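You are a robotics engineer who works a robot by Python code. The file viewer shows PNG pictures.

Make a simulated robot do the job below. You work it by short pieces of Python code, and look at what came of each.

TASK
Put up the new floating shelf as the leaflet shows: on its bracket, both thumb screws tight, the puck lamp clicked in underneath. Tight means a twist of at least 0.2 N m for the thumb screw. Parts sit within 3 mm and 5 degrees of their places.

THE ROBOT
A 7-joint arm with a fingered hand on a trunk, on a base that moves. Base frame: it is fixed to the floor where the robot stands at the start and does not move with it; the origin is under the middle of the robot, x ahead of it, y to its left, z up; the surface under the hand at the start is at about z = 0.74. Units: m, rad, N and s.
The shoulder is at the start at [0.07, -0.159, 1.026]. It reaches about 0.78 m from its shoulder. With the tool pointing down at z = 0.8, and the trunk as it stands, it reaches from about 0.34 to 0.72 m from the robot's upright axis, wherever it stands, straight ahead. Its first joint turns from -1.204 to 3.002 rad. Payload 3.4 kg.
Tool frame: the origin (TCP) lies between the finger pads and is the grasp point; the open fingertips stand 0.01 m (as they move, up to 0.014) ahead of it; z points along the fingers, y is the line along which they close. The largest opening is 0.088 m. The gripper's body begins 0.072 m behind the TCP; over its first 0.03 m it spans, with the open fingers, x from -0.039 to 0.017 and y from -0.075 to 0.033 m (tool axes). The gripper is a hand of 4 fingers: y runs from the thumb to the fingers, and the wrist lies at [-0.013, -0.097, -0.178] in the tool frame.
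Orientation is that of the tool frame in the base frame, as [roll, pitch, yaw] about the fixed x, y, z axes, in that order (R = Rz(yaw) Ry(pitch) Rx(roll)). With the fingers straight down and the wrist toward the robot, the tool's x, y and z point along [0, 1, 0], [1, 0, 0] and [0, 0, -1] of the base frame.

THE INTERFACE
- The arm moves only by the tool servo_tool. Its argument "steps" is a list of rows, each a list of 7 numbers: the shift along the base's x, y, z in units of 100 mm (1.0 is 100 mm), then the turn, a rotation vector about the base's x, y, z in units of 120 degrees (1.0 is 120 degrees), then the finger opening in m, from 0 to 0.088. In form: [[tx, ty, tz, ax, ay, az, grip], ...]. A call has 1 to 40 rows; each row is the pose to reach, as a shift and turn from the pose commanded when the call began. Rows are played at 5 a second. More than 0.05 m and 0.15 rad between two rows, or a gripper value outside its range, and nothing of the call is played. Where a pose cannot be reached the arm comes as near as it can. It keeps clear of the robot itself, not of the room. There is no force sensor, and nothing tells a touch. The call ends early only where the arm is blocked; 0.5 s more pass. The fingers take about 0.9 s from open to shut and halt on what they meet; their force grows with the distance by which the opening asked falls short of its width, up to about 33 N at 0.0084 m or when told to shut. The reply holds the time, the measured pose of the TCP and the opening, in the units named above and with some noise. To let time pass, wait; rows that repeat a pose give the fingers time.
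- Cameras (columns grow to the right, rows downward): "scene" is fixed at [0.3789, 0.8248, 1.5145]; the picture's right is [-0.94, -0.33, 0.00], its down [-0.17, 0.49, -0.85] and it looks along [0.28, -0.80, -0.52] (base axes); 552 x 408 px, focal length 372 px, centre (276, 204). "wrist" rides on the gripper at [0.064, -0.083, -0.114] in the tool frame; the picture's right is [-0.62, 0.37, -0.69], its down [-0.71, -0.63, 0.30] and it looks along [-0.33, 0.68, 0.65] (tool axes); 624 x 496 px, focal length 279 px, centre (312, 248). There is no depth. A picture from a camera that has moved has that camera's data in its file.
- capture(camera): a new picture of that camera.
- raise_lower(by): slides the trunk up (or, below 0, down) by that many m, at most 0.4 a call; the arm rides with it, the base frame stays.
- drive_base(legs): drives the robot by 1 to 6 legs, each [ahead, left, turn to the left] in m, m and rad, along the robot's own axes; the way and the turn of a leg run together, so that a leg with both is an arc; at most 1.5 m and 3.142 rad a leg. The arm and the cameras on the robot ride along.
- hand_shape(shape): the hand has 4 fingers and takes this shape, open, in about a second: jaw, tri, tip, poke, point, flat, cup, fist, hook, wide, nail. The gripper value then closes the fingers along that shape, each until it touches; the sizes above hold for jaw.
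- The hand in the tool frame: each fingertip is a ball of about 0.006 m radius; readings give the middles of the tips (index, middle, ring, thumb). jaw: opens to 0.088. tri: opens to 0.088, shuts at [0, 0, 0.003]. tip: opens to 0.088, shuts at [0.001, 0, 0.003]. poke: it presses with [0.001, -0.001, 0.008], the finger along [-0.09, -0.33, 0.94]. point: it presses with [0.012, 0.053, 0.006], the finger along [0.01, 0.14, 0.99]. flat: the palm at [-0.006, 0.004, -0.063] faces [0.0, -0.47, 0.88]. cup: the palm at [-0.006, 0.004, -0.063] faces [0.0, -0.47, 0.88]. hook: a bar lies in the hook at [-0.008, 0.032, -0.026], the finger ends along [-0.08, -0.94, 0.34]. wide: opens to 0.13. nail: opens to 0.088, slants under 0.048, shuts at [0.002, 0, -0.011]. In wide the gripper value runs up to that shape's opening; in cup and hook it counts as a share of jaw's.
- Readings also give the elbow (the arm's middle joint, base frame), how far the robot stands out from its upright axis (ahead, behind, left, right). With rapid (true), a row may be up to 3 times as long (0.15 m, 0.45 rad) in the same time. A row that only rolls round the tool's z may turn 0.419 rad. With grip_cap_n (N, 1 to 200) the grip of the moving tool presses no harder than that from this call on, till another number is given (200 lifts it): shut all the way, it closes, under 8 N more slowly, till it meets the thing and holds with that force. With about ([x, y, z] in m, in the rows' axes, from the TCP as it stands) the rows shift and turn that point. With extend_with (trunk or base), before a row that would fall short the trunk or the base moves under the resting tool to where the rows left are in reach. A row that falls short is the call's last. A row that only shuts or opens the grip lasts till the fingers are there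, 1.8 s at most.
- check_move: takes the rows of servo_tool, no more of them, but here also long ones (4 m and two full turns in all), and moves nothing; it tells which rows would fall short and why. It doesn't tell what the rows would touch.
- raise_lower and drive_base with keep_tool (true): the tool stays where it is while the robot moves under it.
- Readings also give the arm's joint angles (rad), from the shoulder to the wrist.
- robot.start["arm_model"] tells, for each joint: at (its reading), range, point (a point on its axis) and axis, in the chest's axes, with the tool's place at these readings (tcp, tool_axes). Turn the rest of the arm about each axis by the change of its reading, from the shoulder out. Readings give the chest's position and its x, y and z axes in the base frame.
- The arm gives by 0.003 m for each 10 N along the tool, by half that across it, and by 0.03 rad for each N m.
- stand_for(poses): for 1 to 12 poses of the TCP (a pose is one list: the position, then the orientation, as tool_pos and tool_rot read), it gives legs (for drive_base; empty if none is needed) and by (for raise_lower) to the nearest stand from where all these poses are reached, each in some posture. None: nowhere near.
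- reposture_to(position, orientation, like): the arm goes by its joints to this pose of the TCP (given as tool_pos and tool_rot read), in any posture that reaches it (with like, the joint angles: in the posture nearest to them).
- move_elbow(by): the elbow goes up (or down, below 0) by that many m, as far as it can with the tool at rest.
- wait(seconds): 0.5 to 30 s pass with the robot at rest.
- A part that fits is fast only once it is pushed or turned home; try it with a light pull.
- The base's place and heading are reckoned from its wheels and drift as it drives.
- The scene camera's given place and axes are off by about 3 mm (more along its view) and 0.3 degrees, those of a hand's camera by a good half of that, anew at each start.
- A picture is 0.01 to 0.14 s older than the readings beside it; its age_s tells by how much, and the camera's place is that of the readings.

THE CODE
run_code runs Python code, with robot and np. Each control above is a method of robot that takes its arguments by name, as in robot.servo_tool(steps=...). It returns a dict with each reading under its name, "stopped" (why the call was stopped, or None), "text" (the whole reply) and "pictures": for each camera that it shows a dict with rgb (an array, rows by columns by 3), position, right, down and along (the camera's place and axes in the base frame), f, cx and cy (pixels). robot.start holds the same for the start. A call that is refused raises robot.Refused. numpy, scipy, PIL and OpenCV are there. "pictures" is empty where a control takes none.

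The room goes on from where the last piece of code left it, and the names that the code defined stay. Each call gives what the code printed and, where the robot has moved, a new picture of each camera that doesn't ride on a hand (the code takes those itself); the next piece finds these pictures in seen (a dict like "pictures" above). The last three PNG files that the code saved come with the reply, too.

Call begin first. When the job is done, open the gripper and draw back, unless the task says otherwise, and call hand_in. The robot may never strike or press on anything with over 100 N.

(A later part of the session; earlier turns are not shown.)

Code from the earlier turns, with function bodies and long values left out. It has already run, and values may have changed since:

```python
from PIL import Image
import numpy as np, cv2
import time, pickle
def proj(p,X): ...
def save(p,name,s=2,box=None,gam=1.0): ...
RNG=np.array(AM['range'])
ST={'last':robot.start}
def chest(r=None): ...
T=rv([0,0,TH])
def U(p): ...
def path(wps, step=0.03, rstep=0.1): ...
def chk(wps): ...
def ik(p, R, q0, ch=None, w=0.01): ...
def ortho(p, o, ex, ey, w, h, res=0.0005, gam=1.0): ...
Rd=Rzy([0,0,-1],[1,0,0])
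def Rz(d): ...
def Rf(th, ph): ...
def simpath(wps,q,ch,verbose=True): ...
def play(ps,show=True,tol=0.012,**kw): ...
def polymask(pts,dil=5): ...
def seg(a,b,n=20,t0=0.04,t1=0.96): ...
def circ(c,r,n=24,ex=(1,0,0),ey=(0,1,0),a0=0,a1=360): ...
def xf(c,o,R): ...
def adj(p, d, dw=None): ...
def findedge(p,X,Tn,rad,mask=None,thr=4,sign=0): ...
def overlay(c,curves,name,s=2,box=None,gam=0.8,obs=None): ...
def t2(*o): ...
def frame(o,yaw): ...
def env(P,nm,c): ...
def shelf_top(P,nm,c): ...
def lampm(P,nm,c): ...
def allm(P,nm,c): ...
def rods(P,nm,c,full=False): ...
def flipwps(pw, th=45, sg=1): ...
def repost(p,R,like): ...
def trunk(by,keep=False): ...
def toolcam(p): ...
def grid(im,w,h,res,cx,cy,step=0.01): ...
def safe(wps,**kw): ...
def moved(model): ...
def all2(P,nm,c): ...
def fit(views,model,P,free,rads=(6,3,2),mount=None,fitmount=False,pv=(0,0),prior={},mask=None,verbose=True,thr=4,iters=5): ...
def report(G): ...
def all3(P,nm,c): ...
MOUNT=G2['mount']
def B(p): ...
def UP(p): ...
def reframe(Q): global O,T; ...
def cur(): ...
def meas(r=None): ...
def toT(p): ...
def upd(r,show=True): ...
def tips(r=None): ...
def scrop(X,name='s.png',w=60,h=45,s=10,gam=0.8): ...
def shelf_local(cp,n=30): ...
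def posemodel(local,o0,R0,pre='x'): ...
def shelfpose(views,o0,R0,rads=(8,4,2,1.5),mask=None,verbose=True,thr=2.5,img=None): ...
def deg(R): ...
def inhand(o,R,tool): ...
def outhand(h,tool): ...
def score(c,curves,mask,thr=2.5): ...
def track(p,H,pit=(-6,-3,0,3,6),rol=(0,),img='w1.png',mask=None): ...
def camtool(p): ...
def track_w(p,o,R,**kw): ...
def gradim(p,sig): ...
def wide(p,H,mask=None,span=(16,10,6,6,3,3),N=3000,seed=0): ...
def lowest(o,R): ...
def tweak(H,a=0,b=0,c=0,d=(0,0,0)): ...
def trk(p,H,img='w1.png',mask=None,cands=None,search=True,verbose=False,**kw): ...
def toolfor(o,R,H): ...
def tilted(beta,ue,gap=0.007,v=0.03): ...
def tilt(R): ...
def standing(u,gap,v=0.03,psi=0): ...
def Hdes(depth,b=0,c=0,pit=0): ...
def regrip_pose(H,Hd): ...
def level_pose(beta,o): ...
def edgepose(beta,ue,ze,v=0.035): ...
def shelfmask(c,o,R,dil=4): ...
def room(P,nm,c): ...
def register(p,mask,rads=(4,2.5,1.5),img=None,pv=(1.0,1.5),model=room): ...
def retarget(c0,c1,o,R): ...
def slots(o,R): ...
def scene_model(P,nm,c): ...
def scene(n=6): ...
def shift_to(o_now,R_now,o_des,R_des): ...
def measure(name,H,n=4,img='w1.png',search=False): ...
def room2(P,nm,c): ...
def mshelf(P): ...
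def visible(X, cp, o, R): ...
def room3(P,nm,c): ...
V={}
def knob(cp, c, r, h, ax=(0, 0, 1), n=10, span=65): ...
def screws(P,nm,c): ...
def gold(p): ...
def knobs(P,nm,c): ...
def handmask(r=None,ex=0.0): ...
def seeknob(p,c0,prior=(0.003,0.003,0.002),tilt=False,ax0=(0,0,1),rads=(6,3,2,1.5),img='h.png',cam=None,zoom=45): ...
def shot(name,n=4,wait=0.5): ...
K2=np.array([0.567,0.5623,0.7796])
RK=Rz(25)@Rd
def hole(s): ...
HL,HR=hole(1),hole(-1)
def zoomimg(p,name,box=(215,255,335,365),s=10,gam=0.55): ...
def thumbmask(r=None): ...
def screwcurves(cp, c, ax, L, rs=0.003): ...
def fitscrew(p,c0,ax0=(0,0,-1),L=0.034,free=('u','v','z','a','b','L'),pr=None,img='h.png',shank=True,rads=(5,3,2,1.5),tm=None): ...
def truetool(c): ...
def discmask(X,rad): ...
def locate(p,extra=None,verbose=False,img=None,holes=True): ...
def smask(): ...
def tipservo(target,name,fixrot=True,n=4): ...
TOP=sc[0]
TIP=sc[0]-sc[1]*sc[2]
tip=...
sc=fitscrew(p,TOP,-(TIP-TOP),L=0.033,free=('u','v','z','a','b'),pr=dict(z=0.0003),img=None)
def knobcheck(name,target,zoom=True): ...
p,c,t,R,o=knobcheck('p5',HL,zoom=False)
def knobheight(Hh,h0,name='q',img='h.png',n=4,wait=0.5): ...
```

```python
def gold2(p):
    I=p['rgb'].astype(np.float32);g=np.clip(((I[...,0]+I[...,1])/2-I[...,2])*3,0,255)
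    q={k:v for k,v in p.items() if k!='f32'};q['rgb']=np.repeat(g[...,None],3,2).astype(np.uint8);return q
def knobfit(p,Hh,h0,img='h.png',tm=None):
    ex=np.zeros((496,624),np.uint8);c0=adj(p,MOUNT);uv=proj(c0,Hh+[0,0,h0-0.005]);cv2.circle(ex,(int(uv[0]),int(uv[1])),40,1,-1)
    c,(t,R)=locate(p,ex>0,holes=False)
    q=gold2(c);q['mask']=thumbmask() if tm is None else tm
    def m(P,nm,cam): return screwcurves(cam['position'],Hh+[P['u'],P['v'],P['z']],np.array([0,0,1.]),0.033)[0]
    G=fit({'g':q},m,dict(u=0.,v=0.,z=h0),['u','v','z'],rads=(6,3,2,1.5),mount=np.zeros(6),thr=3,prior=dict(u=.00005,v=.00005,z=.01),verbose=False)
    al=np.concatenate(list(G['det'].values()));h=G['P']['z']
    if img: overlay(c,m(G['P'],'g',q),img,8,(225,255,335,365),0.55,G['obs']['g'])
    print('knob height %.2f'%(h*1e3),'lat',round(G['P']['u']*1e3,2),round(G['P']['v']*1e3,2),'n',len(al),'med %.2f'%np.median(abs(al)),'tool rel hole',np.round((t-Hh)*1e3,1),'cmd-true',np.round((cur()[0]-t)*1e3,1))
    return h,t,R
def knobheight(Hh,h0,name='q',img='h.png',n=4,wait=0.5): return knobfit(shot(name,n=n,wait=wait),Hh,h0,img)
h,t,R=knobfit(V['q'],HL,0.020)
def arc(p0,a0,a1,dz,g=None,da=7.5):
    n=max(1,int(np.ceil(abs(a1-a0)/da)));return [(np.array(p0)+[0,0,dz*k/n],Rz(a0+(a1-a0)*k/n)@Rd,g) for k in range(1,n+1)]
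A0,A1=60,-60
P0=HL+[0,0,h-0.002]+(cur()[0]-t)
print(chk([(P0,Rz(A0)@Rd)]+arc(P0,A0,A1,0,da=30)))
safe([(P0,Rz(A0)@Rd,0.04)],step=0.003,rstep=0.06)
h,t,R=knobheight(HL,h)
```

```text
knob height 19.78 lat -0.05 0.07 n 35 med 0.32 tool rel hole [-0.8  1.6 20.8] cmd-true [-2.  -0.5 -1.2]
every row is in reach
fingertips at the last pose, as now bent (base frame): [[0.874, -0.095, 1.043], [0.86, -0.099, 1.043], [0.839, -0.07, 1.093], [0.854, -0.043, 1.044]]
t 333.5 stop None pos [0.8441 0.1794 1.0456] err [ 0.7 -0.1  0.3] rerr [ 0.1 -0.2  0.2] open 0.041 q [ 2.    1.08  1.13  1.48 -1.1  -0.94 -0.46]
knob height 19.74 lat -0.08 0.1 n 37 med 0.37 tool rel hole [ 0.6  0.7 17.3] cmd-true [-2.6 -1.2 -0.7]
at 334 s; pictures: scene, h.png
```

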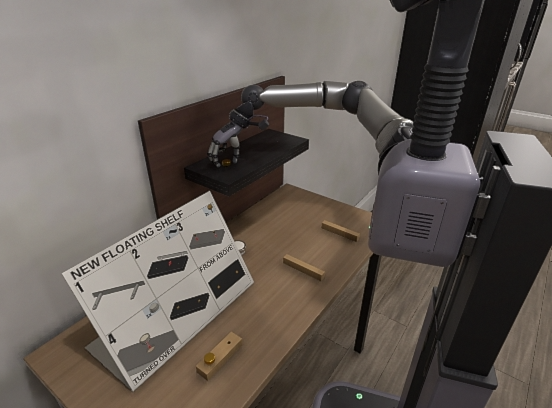

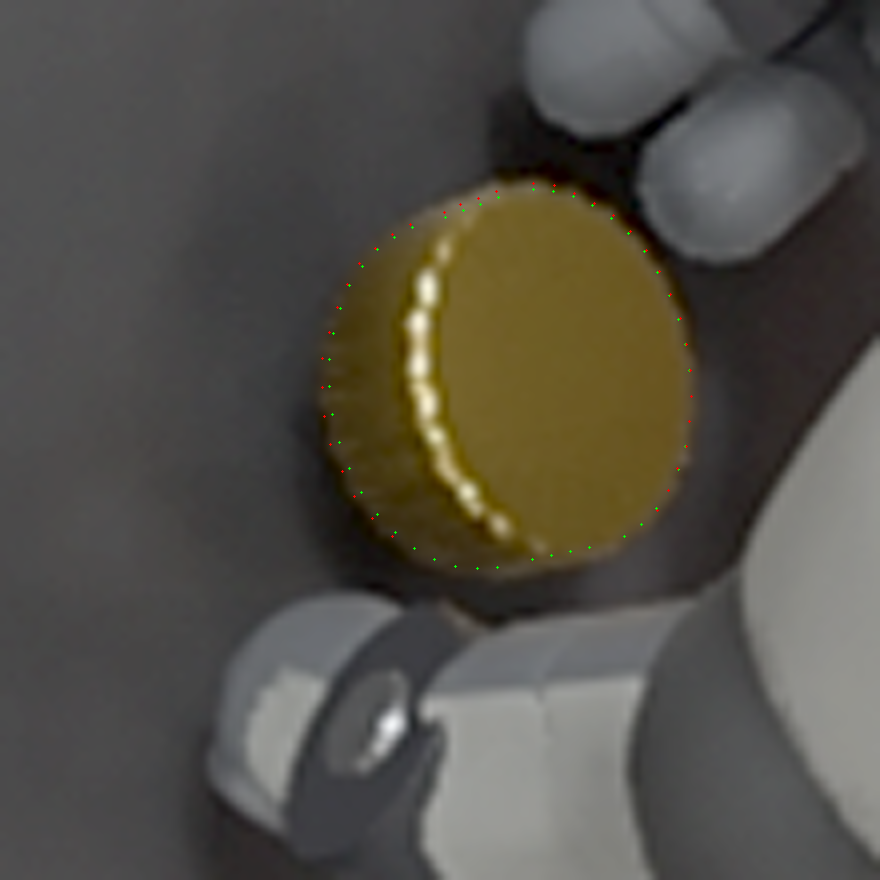

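```python
def learn(Hh,h,angs):
    off={}
    for a in angs:
        a0=np.degrees(np.arctan2(cur()[1][1,1],cur()[1][0,1]))
        if abs(a-a0)>1: play(path(arc(cur()[0],a0,a,0),step=0.01,rstep=0.14),show=False)
        h_,t,R=knobheight(Hh,h,img=None);off[a]=cur()[0]-t;print(a,np.round(ST['last']['joint angles'],2),deg(R@cur()[1].T))
    return off
OFF=learn(HL,h,[60,20,-20,-60])
```

```text
knob height 19.73 lat -0.07 0.09 n 37 med 0.39 tool rel hole [ 0.6  0.7 17.4] cmd-true [-2.6 -1.2 -0.8]
60 [ 2.    1.08  1.13  1.48 -1.1  -0.94 -0.46] [ 0.2  -0.34  0.38]
knob height 19.84 lat -0.03 -0.02 n 36 med 0.27 tool rel hole [ 0.9  0.7 18.2] cmd-true [-2.9 -1.1 -1.6]
20 [ 2.2   1.06  0.92  1.73 -1.69 -0.92  0.7 ] [-0.01  0.05  0.2 ]
knob height 19.69 lat -0.07 -0.03 n 38 med 0.29 tool rel hole [ 0.1  0.6 16.6] cmd-true [-2.1 -1.  -0. ]
-20 [ 2.22  0.85  0.88  1.72 -1.86 -1.27  1.54] [-0.1  -0.34  0.19]
knob height 19.24 lat -0.1 0.02 n 34 med 0.42 tool rel hole [ 0.7  0.6 16.3] cmd-true [-2.7 -1.   0.3]
-60 [ 2.11  0.61  0.9   1.44 -1.66 -1.62  2.05] [ 0.03 -0.2   0.33]
at 341 s; pictures: scene
```

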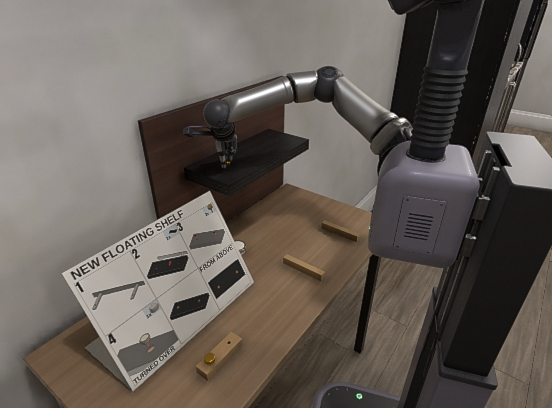

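```python
OF=np.mean(list(OFF.values()),0)
def yawnow(): return np.degrees(np.arctan2(cur()[1][1,1],cur()[1][0,1]))
def back(Hh,h,a=None):
    a=A0 if a is None else a
    P0=Hh+[0,0,max(h-0.002,0.0102)]+OF;a0=yawnow()
    w=arc(cur()[0],a0,a,0,da=12);n=len(w)
    w=[(cur()[0]+(P0-cur()[0])*(i+1)/n,x[1],0.04) for i,x in enumerate(w)]
    play(path(w,step=0.01,rstep=0.22) if False else path(w,step=0.01,rstep=0.14),show=False)
def stroke(Hh,h,cap=15,press=0.001,dz=-0.0007,a1=None,look=False):
    a1=A1 if a1 is None else a1
    play(path([(None,None,0.0)]),show=False,grip_cap_n=cap);o0=ST['last']['opening']
    P1=cur()[0]-[0,0,press]
    play(path([(P1,None,None)]+arc(P1,yawnow(),a1,dz),step=0.01,rstep=0.14),show=False)
    if look: upd(robot.wait(seconds=0.5),False)
    r=ST['last'];print('  end: open',o0,r['opening'],'err',np.round(1e3*(meas()[0]-cur()[0]),1),'rerr',deg(meas()[1]@cur()[1].T))
    if look: shot('e',wait=0)
    play(path([(None,None,0.04)]),show=False)
h=0.01975
back(HL,h)
for i in range(3):
    stroke(HL,h,look=(i==2));back(HL,h);h,t,R=knobheight(HL,h)
zoomimg(V['e'],'w1.png',s=7)
```

```text
end: open 0.017 0.0163 err [1.2 0.1 0.7] rerr [ 0.12 -0.13 -0.03]
knob height 19.49 lat -0.07 0.07 n 41 med 0.44 tool rel hole [-0.6 -0.8 18.1] cmd-true [-2.  -0.3 -0.8]
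  end: open 0.0168 0.0155 err [1.2 0.6 0.2] rerr [ 0.06 -0.17  0.03]
knob height 19.17 lat -0.07 0.06 n 41 med 0.31 tool rel hole [-0.5 -0.4 18. ] cmd-true [-2.1 -0.7 -1. ]
  end: open 0.0174 0.0171 err [-0.   1.4  2.3] rerr [ 0.05 -0.04 -0.08]
knob height 18.89 lat -0.07 0.07 n 39 med 0.40 tool rel hole [-1.2 -0.3 18. ] cmd-true [-1.3 -0.8 -1.3]
at 384 s; pictures: scene, h.png, w1.png
```

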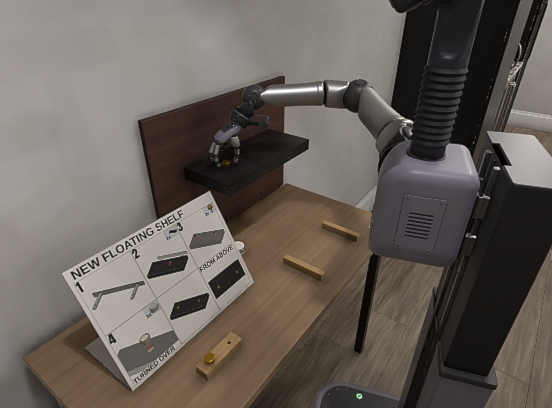

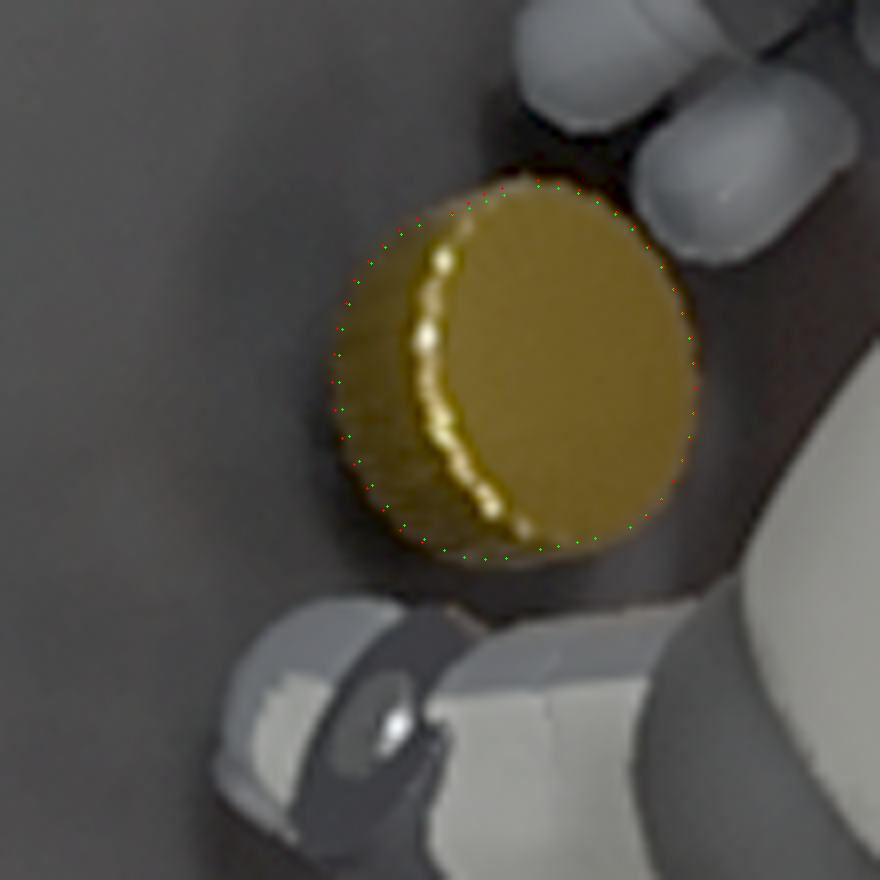

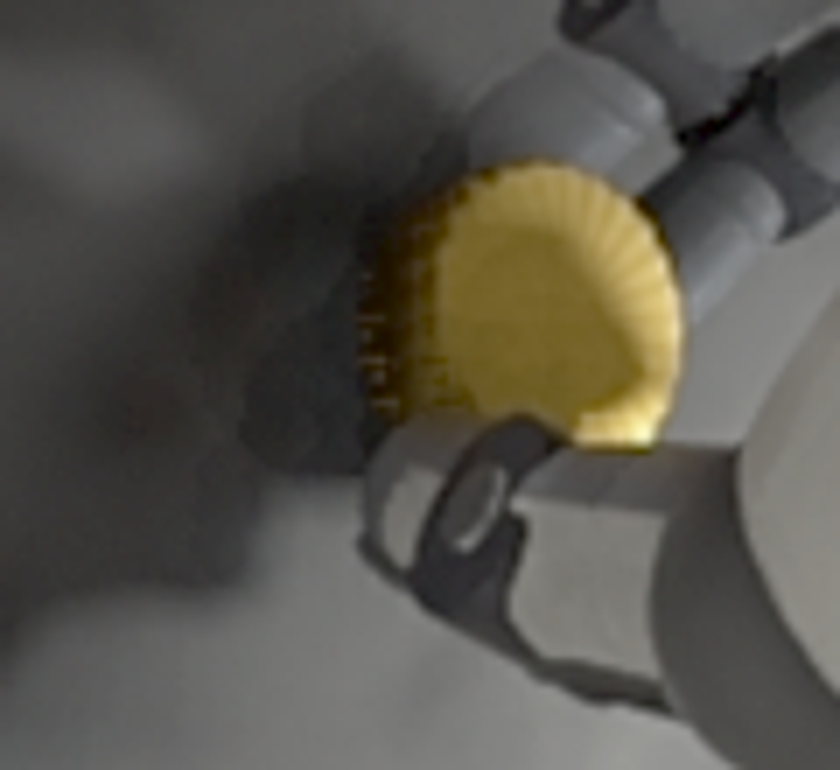

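```python
A0,A1=78,-68
print(chk(arc(cur()[0],60,A0,0,da=20)+arc(cur()[0],A0,A1,0,da=25)).split('\n')[0])
def run(Hh,h,n,cap=15,hstop=0.0125):
    global OF
    hs=[h]
    for i in range(n):
        stroke(Hh,h,cap,press=0.0004,dz=-0.0005);back(Hh,h-0.0004);h,t,R=knobheight(Hh,h-0.0004,n=3);hs.append(h)
        OF=OF+0.25*((cur()[0]-t)-OF)*np.array([1,1,1])
        if h<hstop or (len(hs)>2 and hs[-3]-h<0.0003): break
    return h
t0=time.time();back(HL,h);h=run(HL,h,8);print(time.time()-t0,OF)
```

```text
every row is in reach
  end: open 0.0148 0.0137 err [ 1.3 -0.4  0.9] rerr [-0.13  0.07 -0.16]
knob height 18.60 lat -0.09 0.06 n 37 med 0.54 tool rel hole [-0.7  0.1 16.4] cmd-true [-1.9 -1.2 -0.4]
  end: open 0.0185 0.0182 err [1.2 0.3 0.2] rerr [0.08 0.03 0.41]
knob height 18.23 lat -0.1 0.07 n 37 med 0.54 tool rel hole [ 0.1  0.8 16.2] cmd-true [-2.5 -2.  -0.5]
  end: open 0.0169 0.0159 err [ 0.4 -0.6 -0.1] rerr [0.39 0.04 0.18]
knob height 17.64 lat -0.1 0.06 n 40 med 0.51 tool rel hole [-0.3 -1.  15.8] cmd-true [-2.2 -0.3 -0.5]
  end: open 0.0176 0.0156 err [0.7 0.7 0.4] rerr [-0.27 -0.05 -0.05]
knob height 17.29 lat -0.09 0.06 n 36 med 0.61 tool rel hole [-0.2  0.9 15.4] cmd-true [-2.2 -2.  -0.7]
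  end: open 0.019 0.0182 err [1.7 0.4 0.9] rerr [0.27 0.05 0.3 ]
knob height 16.81 lat -0.1 0.07 n 38 med 0.63 tool rel hole [-0.2 -0.2 14.9] cmd-true [-2.1 -1.1 -0.6]
  end: open 0.0172 0.0165 err [ 1.  -0.2  0.5] rerr [0.14 0.06 0.18]
knob height 16.52 lat -0.09 0.05 n 39 med 0.55 tool rel hole [ 0.4 -0.3 14. ] cmd-true [-2.7 -1.  -0.1]
  end: open 0.0184 0.0167 err [ 1.1 -0.2 -0.8] rerr [0.12 0.11 0.07]
knob height 16.40 lat -0.1 0.07 n 37 med 0.46 tool rel hole [ 0.1  0.4 14.9] cmd-true [-2.4 -1.6 -1.2]
  end: open 0.0173 0.017 err [0.8 0.6 0.8] rerr [0.16 0.31 0.41]
knob height 16.03 lat -0.1 0.06 n 39 med 0.44 tool rel hole [-0.5 -0.6 14. ] cmd-true [-1.9 -0.7 -0.7]
189.19230103492737 [-0.0023 -0.0012 -0.0006]
at 499 s; pictures: scene, h.png
```

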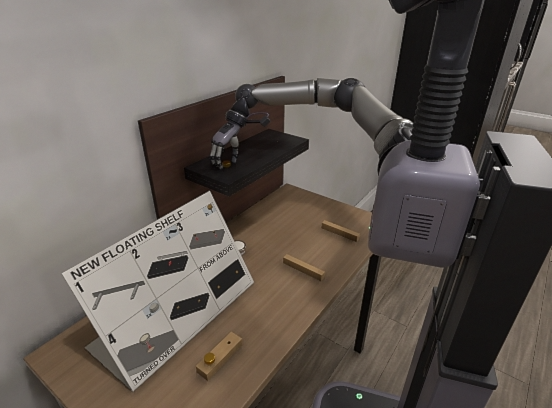

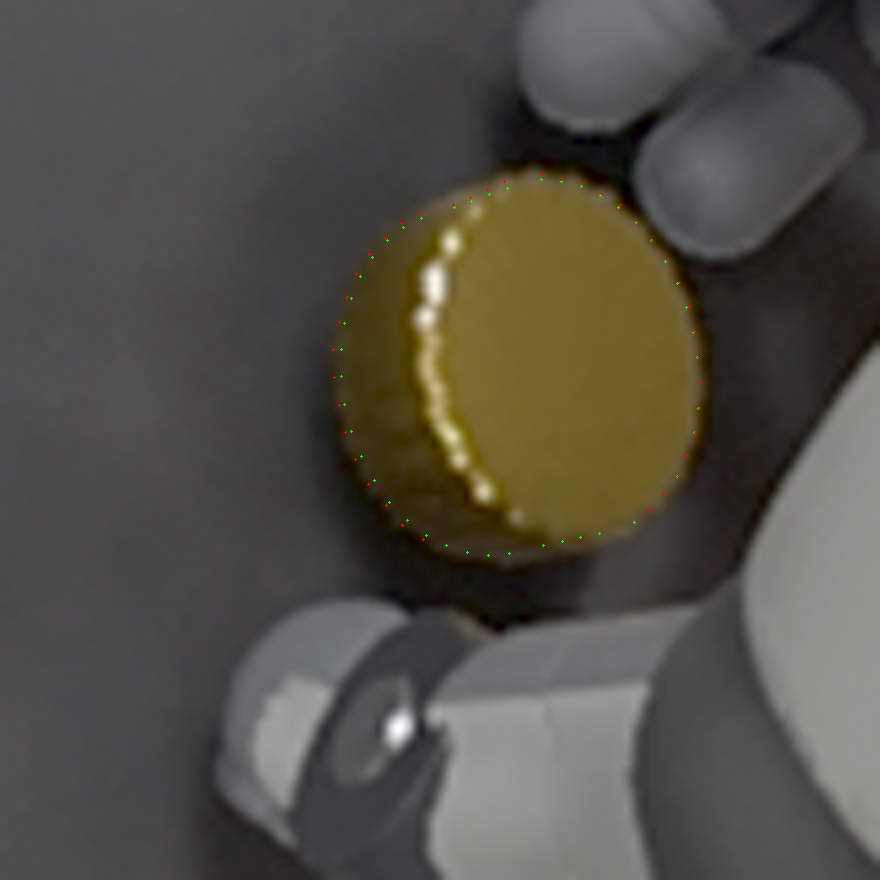

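```python
h=run(HL,h,9,cap=18)
```

```text
end: open 0.0172 0.0131 err [-3.4 -3.2  0.2] rerr [-0.38  0.4   0.07]
knob height 15.87 lat -0.08 0.04 n 41 med 0.57 tool rel hole [ 0.5 -0.3 13.2] cmd-true [-2.7 -0.9 -0.2]
  end: open 0.0201 0.0001 err [ 1.9 -7.1  0.3] rerr [-0.38 -0.21 -0.33]
knob height 15.81 lat -0.09 0.05 n 39 med 0.48 tool rel hole [-0.9 -0.4 13.6] cmd-true [-1.4 -0.7 -0.7]
at 528 s; pictures: scene, h.png
```

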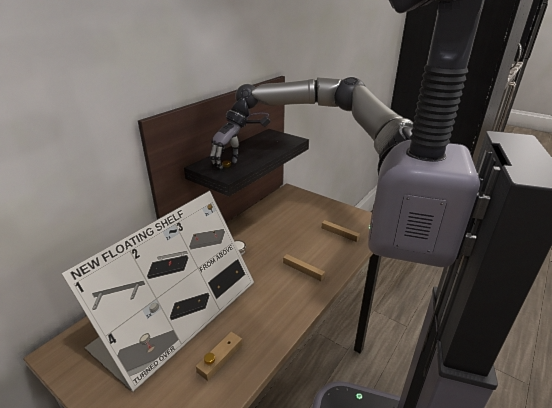

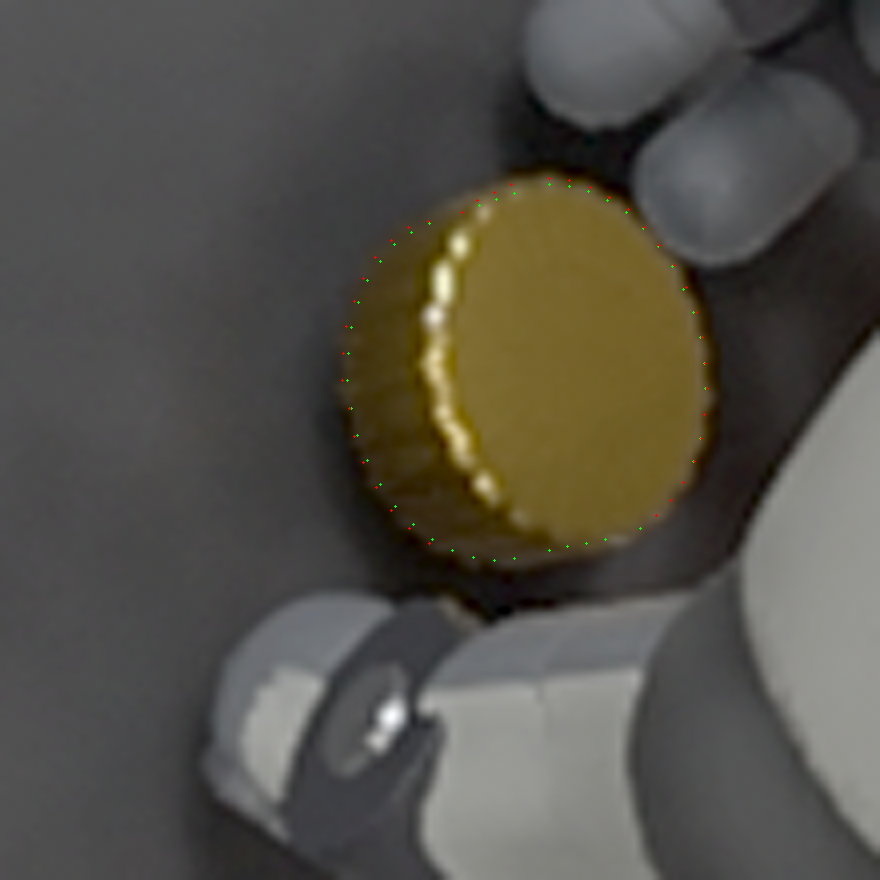

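```python
def yawerr(p,Hh,h):
    ex=np.zeros((496,624),np.uint8);uv=proj(adj(p,MOUNT),Hh+[0,0,h-0.005]);cv2.circle(ex,(int(uv[0]),int(uv[1])),45,1,-1)
    c,(t,R)=locate(p,ex>0,holes=False);return t,R,c
def twist(Hh,h,a0,steps,grip,cap=200,tag='tw'):
    out=[]
    if grip: play(path([(None,None,0.0)]),show=False,grip_cap_n=cap)
    P=cur()[0]
    for i,da in enumerate(steps):
        if da: play(path([(P,Rz(a0-da)@Rd)],rstep=0.05),show=False)
        p=shot(tag+str(i),n=2);t,R,c=yawerr(p,Hh,h);p['c']=c
        e=deg(R@cur()[1].T);out.append(e[2])
        print(da,'true-cmd rot',e,'read',deg(meas()[1]@cur()[1].T)[2],'pos',np.round((t-Hh)*1e3,1),'open',ST['last']['opening'],np.round(np.array(ST['last']['fingertips'])[[0,1,3],:2]*1e3,1).tolist())
    if grip: play(path([(None,None,0.04)]),show=False)
    return out
back(HL,h,40);h,t,R=knobheight(HL,h,name='before')
ST_=[0,4,8,12,16,20,24,28]
b=twist(HL,h,40,ST_,False,tag='fr')
back(HL,h,40)
a=twist(HL,h,40,ST_,True)
print(np.round(np.array(a)-b,2),'Nm',np.round(np.radians(np.array(a)-b)/0.03,2))
back(HL,h,40);h,t,R=knobheight(HL,h,name='after')
def topview(p,Hh,h,c=None): return ortho(c or p['c'],Hh+[0,0,h],[0,-1,0],[1,0,0],0.044,0.044,0.00011,0.6)
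Image.fromarray(np.vstack([np.hstack([topview(V['tw%d'%i],HL,h) for i in r_]) for r_ in(range(4),range(4,8))])).save('tw.png')
```

```text
knob height 15.82 lat -0.04 0.03 n 39 med 0.29 tool rel hole [ 0.6 -0.2 14.2] cmd-true [-2.8 -0.8 -0.9]
0 true-cmd rot [0.12 0.2  0.43] read 0.3 pos [ 0.6 -0.2 14.1] open 0.0409 [[7.2, 26.3], [-7.0, 25.5], [-0.5, -26.9]]
4 true-cmd rot [-0.    0.15  0.06] read -0.06 pos [ 0.9  0.3 14.2] open 0.0409 [[7.2, 26.3], [-7.0, 25.5], [-0.5, -26.9]]
8 true-cmd rot [0.15 0.24 0.26] read 0.16 pos [ 0.3 -0.9 14.1] open 0.0409 [[7.2, 26.3], [-7.0, 25.5], [-0.5, -26.9]]
12 true-cmd rot [-0.17 -0.04  0.35] read 0.32 pos [ 0.1  0.4 13.5] open 0.0409 [[7.2, 26.3], [-7.0, 25.5], [-0.5, -26.9]]
16 true-cmd rot [-0.08  0.1   0.08] read 0.03 pos [-0.3  0.5 13.8] open 0.0409 [[7.2, 26.3], [-7.0, 25.5], [-0.5, -26.9]]
20 true-cmd rot [0.03 0.17 0.16] read 0.13 pos [ 0.   0.1 13.3] open 0.0409 [[7.2, 26.3], [-7.0, 25.5], [-0.5, -26.9]]
24 true-cmd rot [0.11 0.25 0.39] read 0.35 pos [ 0.2  0.3 13.7] open 0.0409 [[7.2, 26.3], [-7.0, 25.5], [-0.5, -26.9]]
28 true-cmd rot [-0.01  0.14  0.08] read -0.06 pos [ 0.6  1.  14. ] open 0.0409 [[7.2, 26.3], [-7.0, 25.5], [-0.5, -26.9]]
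0 true-cmd rot [0.04 0.15 0.19] read 0.01 pos [ 0.1 -0.4 14.1] open 0.0139 [[7.6, 14.5], [-10.4, 11.2], [-0.1, -15.2]]
4 true-cmd rot [0.17 0.14 0.08] read -0.06 pos [ 1.1 -1.8 14.2] open 0.0127 [[5.2, 15.7], [-8.6, 11.7], [-1.2, -14.6]]
8 true-cmd rot [-0.15 -0.05  0.12] read -0.01 pos [ 1.  -1.6 14.3] open 0.0126 [[5.2, 15.7], [-8.6, 11.7], [-1.5, -15.3]]
12 true-cmd rot [-0.03 -0.06  0.13] read 0.04 pos [ 0.6 -1.2 14.2] open 0.0126 [[5.4, 14.8], [-7.9, 10.9], [-3.5, -13.6]]
16 true-cmd rot [ 0.04 -0.1   0.17] read -0.09 pos [ 0.5 -2.3 13.9] open 0.0116 [[9.3, 15.0], [-11.3, 5.6], [-3.0, -13.3]]
20 true-cmd rot [ 0.31 -0.25  0.35] read 0.3 pos [ 5.3  4.4 14.3] open 0.0032 [[8.0, 4.2], [-6.3, 6.8], [1.7, 13.6]]
24 true-cmd rot [ 0.55 -0.13  0.4 ] read 0.18 pos [ 6.6  4.2 15.4] open 0.0004 [[6.9, 4.4], [-8.7, 7.1], [1.6, 16.0]]
28 true-cmd rot [ 0.48 -0.39  0.48] read 0.34 pos [ 6.5  4.3 15.1] open 0.0004 [[6.6, 4.1], [-8.7, 7.1], [1.6, 16.0]]
[-0.24  0.02 -0.14 -0.22  0.09  0.19  0.01  0.4 ] Nm [-0.14  0.01 -0.08 -0.13  0.05  0.11  0.01  0.23]
knob height 15.76 lat -0.03 0.0 n 38 med 0.29 tool rel hole [ 0.9  0.  13.5] cmd-true [-3.  -1.  -0.3]
at 560 s; pictures: scene, h.png, tw.png
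```

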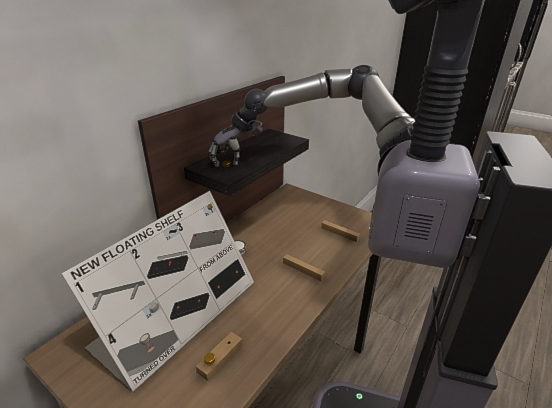

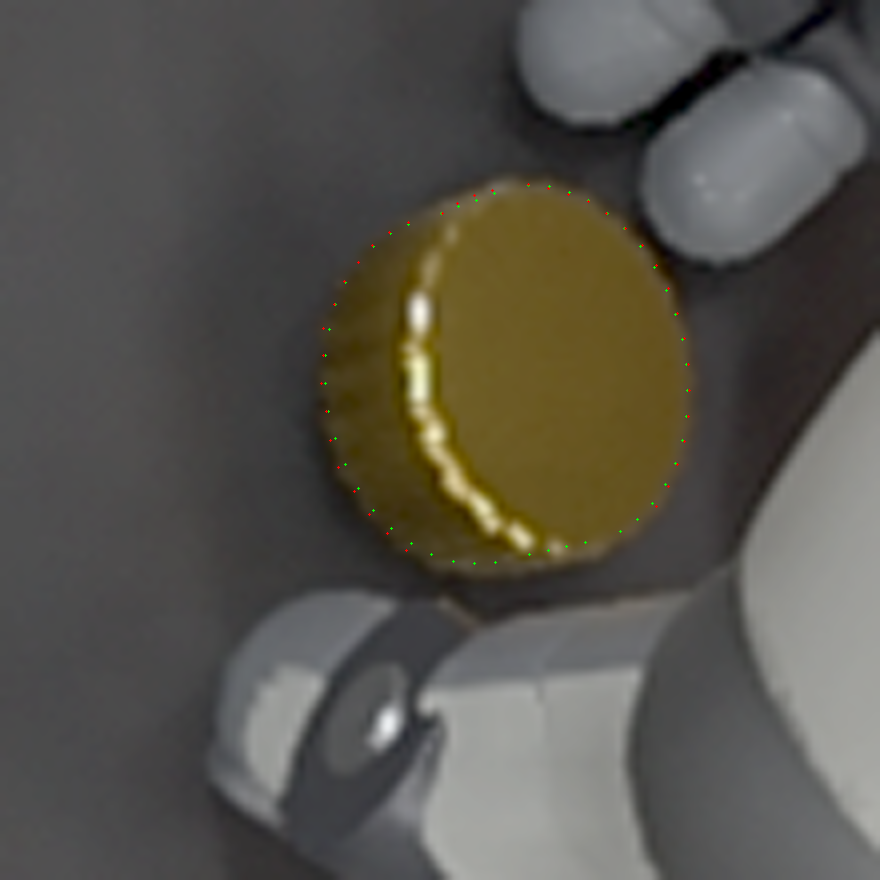

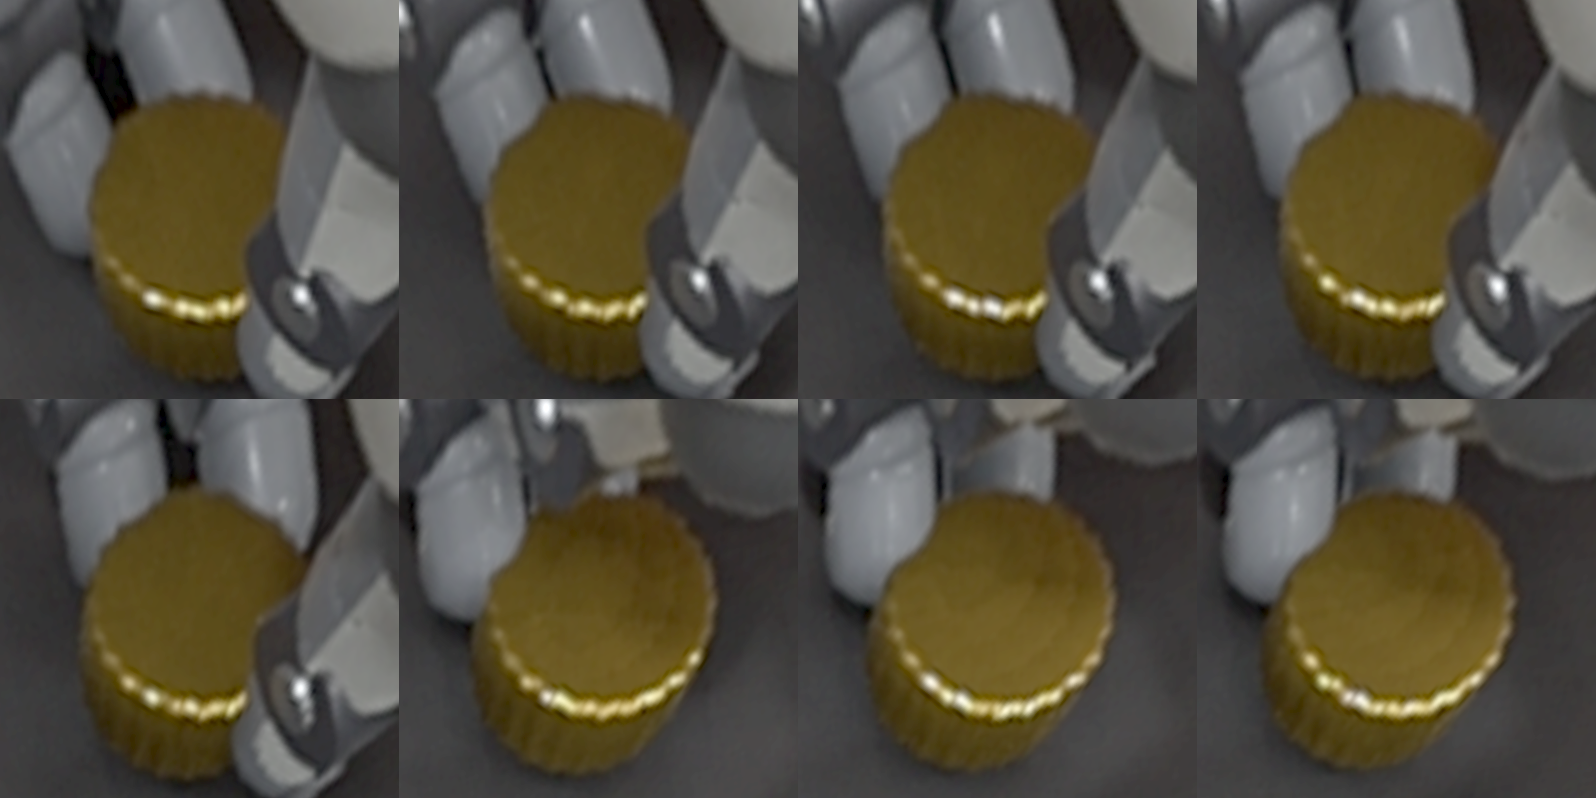

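```python
back(HL,h+0.0015,40)
play(path([(None,None,0.0)]),show=False,grip_cap_n=10)
P=cur()[0]
for i,dz in enumerate([0,2,4,6,8,6,4,2,0,-2]):
    if i: play(path([(P-[0,0,dz*1e-3],)],step=0.001),show=False)
    p=shot('fz',n=2);t,R,c=yawerr(p,HL,h)
    print(dz,'true rel hole',np.round((t-HL)*1e3,1),'true-cmd',np.round((t-cur()[0]+OF)*1e3,1),'open',ST['last']['opening'],np.round(np.array(ST['last']['fingertips'])[[0,1,3]]*1e3,1).tolist())
play(path([(None,None,0.04)]),show=False)
```

```text
0 true rel hole [ 0.9 -0.1 15.1] true-cmd [ 0.9 -0.1 -0.2] open 0.0179 [[8.1, 13.1, 3.0], [-7.7, 12.5, 2.9], [-0.5, -17.0, 1.5]]
2 true rel hole [ 0.9 -0.  14.9] true-cmd [ 0.9 -0.   1.6] open 0.0173 [[6.9, 13.2, 3.4], [-7.7, 12.5, 2.9], [-0.5, -17.0, 1.5]]
4 true rel hole [ 0.8  0.1 14.1] true-cmd [0.8 0.1 2.9] open 0.0173 [[6.9, 13.2, 3.4], [-7.7, 12.5, 2.9], [-0.5, -17.0, 1.5]]
6 true rel hole [ 0.8  0.1 14. ] true-cmd [0.8 0.1 4.7] open 0.0173 [[6.9, 13.2, 3.4], [-7.7, 12.5, 2.9], [-0.5, -17.0, 1.5]]
8 true rel hole [ 0.7  0.3 13.4] true-cmd [0.7 0.3 6.1] open 0.0175 [[6.7, 13.0, 3.0], [-6.5, 12.9, 3.2], [-0.5, -17.0, 1.5]]
6 true rel hole [ 0.8  0.1 13.7] true-cmd [0.8 0.1 4.5] open 0.0177 [[6.7, 13.0, 3.0], [-6.5, 12.9, 3.2], [-0.5, -17.0, 1.5]]
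4 true rel hole [ 0.9  0.  14.1] true-cmd [0.9 0.  2.8] open 0.0176 [[6.4, 13.8, 4.6], [-6.5, 12.9, 3.2], [-0.5, -17.0, 1.5]]
2 true rel hole [ 0.9  0.1 14.2] true-cmd [0.9 0.1 1. ] open 0.0176 [[6.4, 13.8, 4.6], [-6.5, 12.9, 3.2], [-0.5, -17.0, 1.5]]
0 true rel hole [ 0.7 -0.2 14.9] true-cmd [ 0.7 -0.2 -0.4] open 0.0169 [[6.7, 14.4, 4.0], [-6.5, 12.9, 3.2], [-0.5, -17.0, 1.5]]
-2 true rel hole [ 1.1 -0.4 15.2] true-cmd [ 1.1 -0.4 -2. ] open 0.0155 [[8.5, 12.3, 4.6], [-6.5, 12.9, 3.2], [0.8, -17.0, 3.0]]
at 575 s; pictures: scene
```

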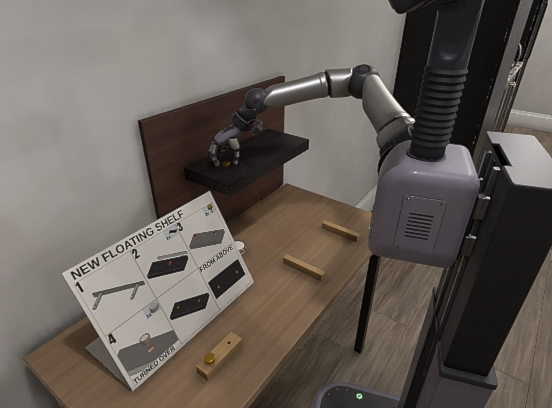

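```python
import inspect
r=ST['last']
print(r['text'])
print(cur(), meas())
```

```text
time: 574.6
tool_pos: [0.8614, -0.0702, 1.0438]
tool_rot: [-3.141, -0.002, 1.983]
opening: 0.0382
shape: tri
fingertips: [[0.0064, 0.0262, 0.0039], [-0.0067, 0.0263, 0.0041], [-0.021, -0.0064, -0.0466], [0.0001, -0.0267, 0.0032]]
joint angles: [2.356, 0.993, 0.665, 1.628, -1.22, -0.714, 0.07]
elbow: [0.5069, -0.2274, 1.2785]
joints allow a turn about the tool's z of: [2.793, -1.571]
trunk travel left (down, up): [-0.795, 0.045]
robot x, y, heading: [0.2805, 0.1513, 0.052]
stands out: [0.623, 0.256, 0.266, 0.459]
chest position: [0.2829, 0.1458, 1.171]
chest axes: [[0.9985, 0.0539, -0.0006], [-0.0539, 0.9985, 0.0016], [0.0007, -0.0015, 1.0]]
(array([0.8432, 0.179 , 1.0453]), array([[-0.6428,  0.766 ,  0.    ],
       [ 0.766 ,  0.6428,  0.    ],
       [ 0.    ,  0.    , -1.    ]])) (array([0.8451, 0.18  , 1.0436]), array([[-0.6429,  0.7659, -0.0017],
       [ 0.7659,  0.643 ,  0.0012],
       [ 0.002 , -0.0006, -1.    ]]))
at 575 s; pictures: none, as the robot has not moved
```

```python
p=shot('k0',n=8)
t,R,c=yawerr(p,HL,h);p['c']=c
print((t-HL)*1e3)
from PIL import Image
Image.fromarray(np.clip(p['rgb'],0,255).astype(np.uint8)).resize((1248,992),Image.BICUBIC).save('a.png')
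im=topview(p,HL,h)
print(type(im))
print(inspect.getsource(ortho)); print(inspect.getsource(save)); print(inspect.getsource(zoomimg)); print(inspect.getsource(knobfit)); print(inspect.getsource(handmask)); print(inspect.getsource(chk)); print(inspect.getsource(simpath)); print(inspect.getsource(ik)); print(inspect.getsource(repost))
save(im,'b.png') if not hasattr(im,'save') else im.save('b.png')
```

```text
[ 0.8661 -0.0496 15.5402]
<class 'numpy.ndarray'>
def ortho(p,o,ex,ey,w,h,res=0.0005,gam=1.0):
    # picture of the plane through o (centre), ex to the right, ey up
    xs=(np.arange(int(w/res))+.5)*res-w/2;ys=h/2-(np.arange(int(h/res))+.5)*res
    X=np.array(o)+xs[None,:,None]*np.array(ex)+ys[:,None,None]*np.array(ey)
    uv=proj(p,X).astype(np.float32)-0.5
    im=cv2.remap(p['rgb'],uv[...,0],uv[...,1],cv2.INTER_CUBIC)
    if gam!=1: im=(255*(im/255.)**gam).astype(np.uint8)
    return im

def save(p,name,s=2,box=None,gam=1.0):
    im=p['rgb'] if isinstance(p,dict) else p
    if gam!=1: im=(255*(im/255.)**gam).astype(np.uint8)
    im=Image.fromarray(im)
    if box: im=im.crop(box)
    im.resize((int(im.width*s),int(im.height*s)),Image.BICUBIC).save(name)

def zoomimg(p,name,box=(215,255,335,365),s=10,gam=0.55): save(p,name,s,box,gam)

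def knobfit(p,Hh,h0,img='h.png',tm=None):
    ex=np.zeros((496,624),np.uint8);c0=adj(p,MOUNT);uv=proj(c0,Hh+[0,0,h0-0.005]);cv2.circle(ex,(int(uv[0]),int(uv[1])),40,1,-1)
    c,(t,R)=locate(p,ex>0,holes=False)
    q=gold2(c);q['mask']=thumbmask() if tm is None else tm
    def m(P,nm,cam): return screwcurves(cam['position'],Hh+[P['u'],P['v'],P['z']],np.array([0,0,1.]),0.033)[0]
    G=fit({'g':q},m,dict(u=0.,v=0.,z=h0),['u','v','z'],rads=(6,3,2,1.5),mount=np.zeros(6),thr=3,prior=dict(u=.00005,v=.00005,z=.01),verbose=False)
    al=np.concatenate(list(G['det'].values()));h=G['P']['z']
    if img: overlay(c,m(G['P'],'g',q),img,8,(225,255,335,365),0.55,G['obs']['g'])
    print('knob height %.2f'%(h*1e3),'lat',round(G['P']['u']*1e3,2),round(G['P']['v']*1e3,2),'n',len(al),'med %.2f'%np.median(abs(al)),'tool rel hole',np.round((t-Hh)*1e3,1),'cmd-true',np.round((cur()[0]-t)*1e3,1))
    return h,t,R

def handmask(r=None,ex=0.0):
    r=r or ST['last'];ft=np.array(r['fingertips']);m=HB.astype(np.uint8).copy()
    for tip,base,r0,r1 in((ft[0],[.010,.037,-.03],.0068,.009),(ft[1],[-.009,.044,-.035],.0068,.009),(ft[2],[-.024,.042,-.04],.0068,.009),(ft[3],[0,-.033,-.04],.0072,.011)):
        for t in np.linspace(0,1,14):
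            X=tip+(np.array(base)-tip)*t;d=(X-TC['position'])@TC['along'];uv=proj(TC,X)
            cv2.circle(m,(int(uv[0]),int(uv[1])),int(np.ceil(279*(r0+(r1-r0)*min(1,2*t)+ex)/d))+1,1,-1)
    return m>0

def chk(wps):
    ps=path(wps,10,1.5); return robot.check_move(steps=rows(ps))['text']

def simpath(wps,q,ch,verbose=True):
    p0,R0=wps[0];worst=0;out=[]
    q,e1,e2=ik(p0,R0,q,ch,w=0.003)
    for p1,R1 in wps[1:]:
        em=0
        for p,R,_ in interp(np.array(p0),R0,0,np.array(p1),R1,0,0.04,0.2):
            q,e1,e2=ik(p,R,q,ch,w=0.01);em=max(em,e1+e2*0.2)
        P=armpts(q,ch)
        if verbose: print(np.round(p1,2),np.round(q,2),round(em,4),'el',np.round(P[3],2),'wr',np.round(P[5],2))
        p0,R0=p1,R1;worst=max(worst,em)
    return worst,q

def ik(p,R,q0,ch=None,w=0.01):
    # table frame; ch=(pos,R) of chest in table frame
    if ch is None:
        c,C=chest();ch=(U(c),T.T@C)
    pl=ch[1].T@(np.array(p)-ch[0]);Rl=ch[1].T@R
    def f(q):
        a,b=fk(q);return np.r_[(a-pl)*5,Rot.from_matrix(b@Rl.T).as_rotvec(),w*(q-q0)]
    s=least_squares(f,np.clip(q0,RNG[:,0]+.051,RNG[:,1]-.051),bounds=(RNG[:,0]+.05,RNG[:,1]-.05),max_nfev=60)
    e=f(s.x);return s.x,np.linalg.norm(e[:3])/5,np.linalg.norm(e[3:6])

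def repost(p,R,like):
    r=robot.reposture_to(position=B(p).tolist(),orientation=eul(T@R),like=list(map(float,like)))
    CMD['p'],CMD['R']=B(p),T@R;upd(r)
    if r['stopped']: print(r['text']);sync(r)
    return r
at 575 s; pictures: scene, a.png, b.png
```

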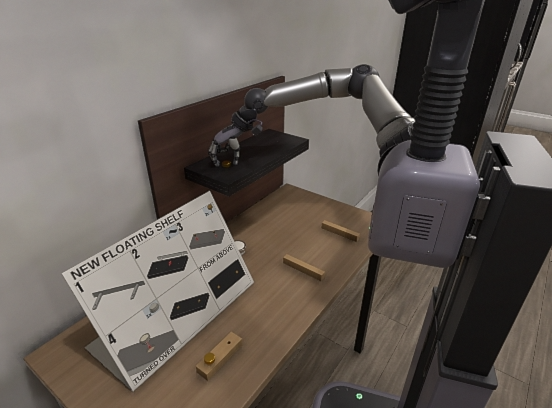

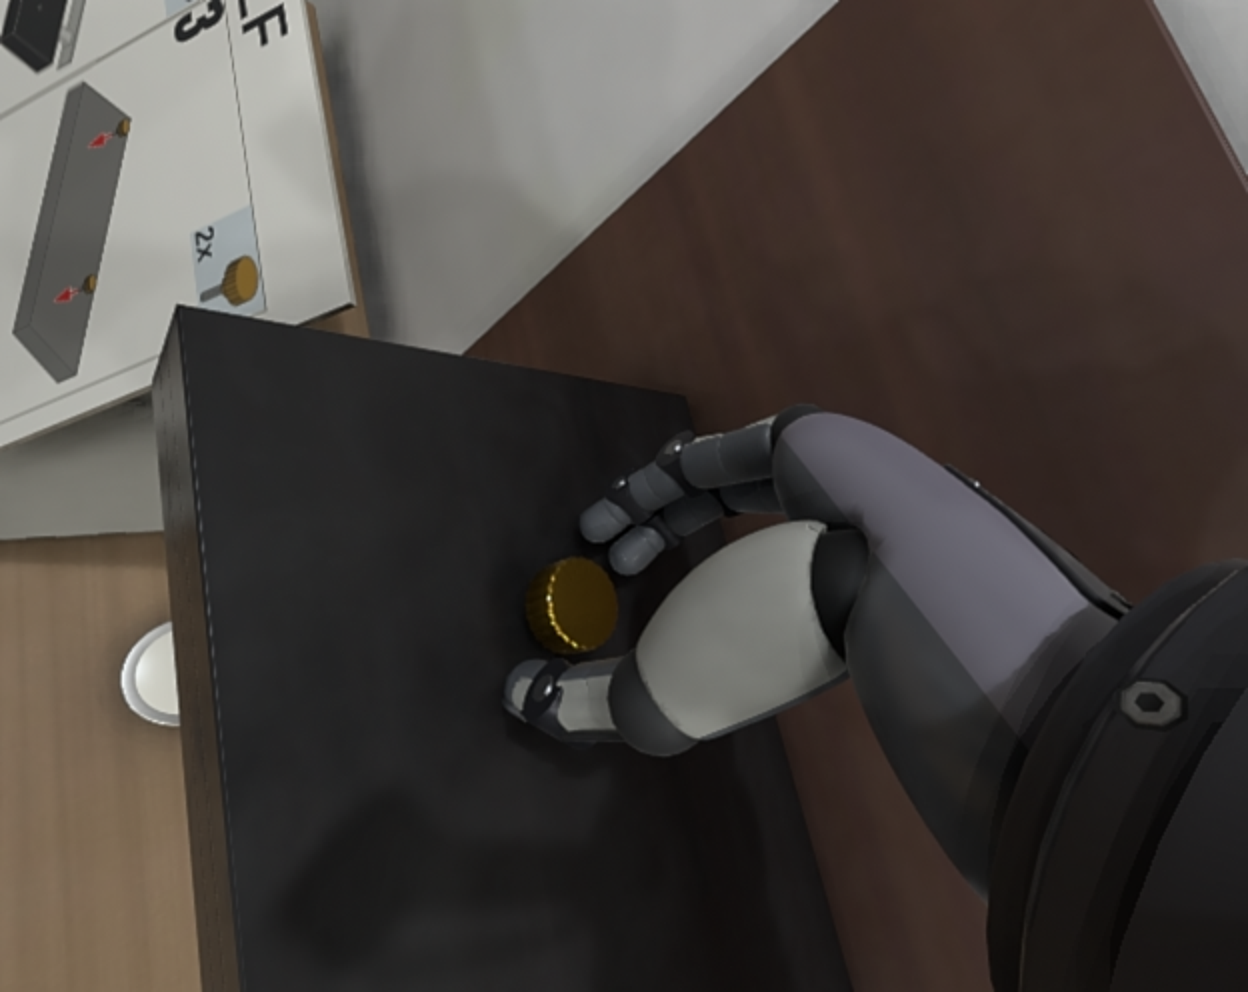

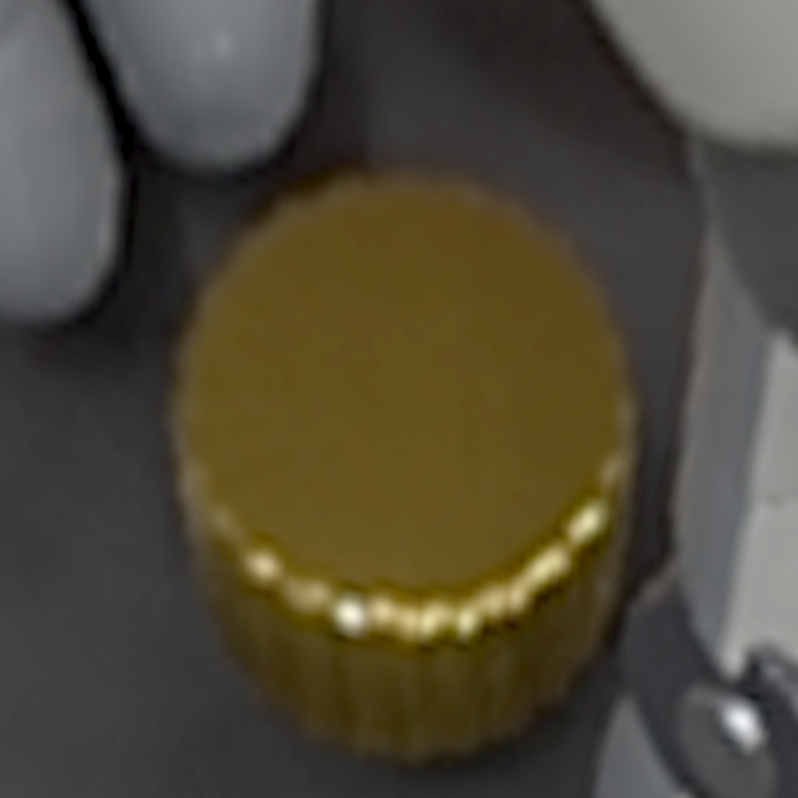

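```python
P=cur()[0]
safe([(P+[0,0,0.06],None,0.042)],step=0.015)
print(K2,RK.round(2),TOP,TIP,OF,A0,A1)
wps=[((0.76,0.20,1.11),Rz(40)@Rd),((0.64,0.32,1.08),Rz(30)@Rd),((0.58,0.45,0.93),RK),(np.array(K2)+[0,0,0.06],RK),(np.array(K2)+[0,0,-0.002],RK)]
print(chk(wps))
q=np.array(ST['last']['joint angles']);c_,C_=chest();ch=(U(c_),T.T@C_)
simpath([cur()]+[(np.array(a),b) for a,b in wps],q,ch)
print(RNG)
```

```text
t 576.5 stop None pos [0.8464 0.1793 1.1035] err [ 3.2  0.3 -1.9] rerr [0.1 0.1 0. ] open 0.04 q [ 2.43  0.98  0.74  1.56 -1.15 -0.87  0.03]
[0.567  0.5623 0.7796] [[-0.42  0.91  0.  ]
 [ 0.91  0.42  0.  ]
 [ 0.    0.   -1.  ]] [-0.0014 -0.0015 -0.0007] [-0.0025 -0.002   0.0322] [-0.0022 -0.001  -0.0006] 78 -68
every row is in reach
fingertips at the last pose, as now bent (base frame): [[0.729, 0.386, 0.774], [0.732, 0.372, 0.774], [0.701, 0.353, 0.825], [0.676, 0.37, 0.775]]
[0.76 0.2  1.11] [ 2.67  1.08  0.65  1.96 -1.34 -0.9   0.37] 0.0 el [ 0.51 -0.1   1.29] wr [0.69 0.13 1.29]
[0.64 0.32 1.08] [ 2.65  0.65  0.79  2.31 -1.62 -0.86  1.38] 0.0 el [ 0.52 -0.01  1.37] wr [0.56 0.26 1.26]
[0.58 0.45 0.93] [ 2.16 -0.    0.9   2.06 -2.02 -0.98  2.15] 0.0 el [0.57 0.2  1.31] wr [0.5  0.4  1.11]
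[0.57 0.56 0.84] [ 1.76 -0.35  0.88  1.47 -2.04 -1.01  2.03] 0.0 el [0.55 0.29 1.2 ] wr [0.48 0.51 1.02]
[0.57 0.56 0.78] [ 1.52 -0.35  0.85  1.32 -2.21 -1.02  2.01] 0.0 el [0.55 0.29 1.14] wr [0.48 0.51 0.96]
[[-1.1519  2.9671]
 [-0.4014  2.5656]
 [-2.5656  2.5656]
 [ 0.0349  2.5133]
 [-2.8623  2.8623]
 [-2.0071  2.0071]
 [-3.002   3.002 ]]
at 577 s; pictures: scene
```

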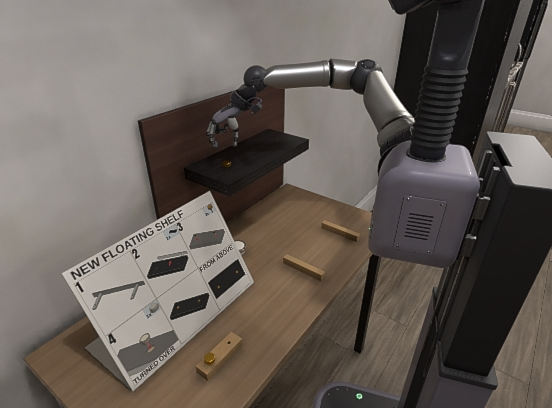

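```python
K2=np.array(K2)
safe([((0.76,0.20,1.11),Rz(40)@Rd),((0.64,0.32,1.08),Rz(30)@Rd),((0.58,0.45,0.95),RK),(K2+[0,0,0.10],RK),(K2+[0,0,0.045],RK)])
p=shot('s2a');o,ax=seeknob(p,K2,prior=(.003,.003,.00003));save(p,'a.png',2,None,0.7)
```

```text
t 582.3 stop None pos [0.5687 0.5631 0.8263] err [1.7 0.8 1.7] rerr [-0.  -0.1 -0.1] open 0.0403 q [ 1.61 -0.28  0.94  1.44 -2.18 -1.09  1.98]
knob [0.5669 0.5609 0.7796] in tool [ 0.6 -3.2 46.9] axis in tool [ 0.1 -0.2] n 40 med 0.17 sd [0.1 0.1 0. ]
at 583 s; pictures: scene, h.png, a.png
```

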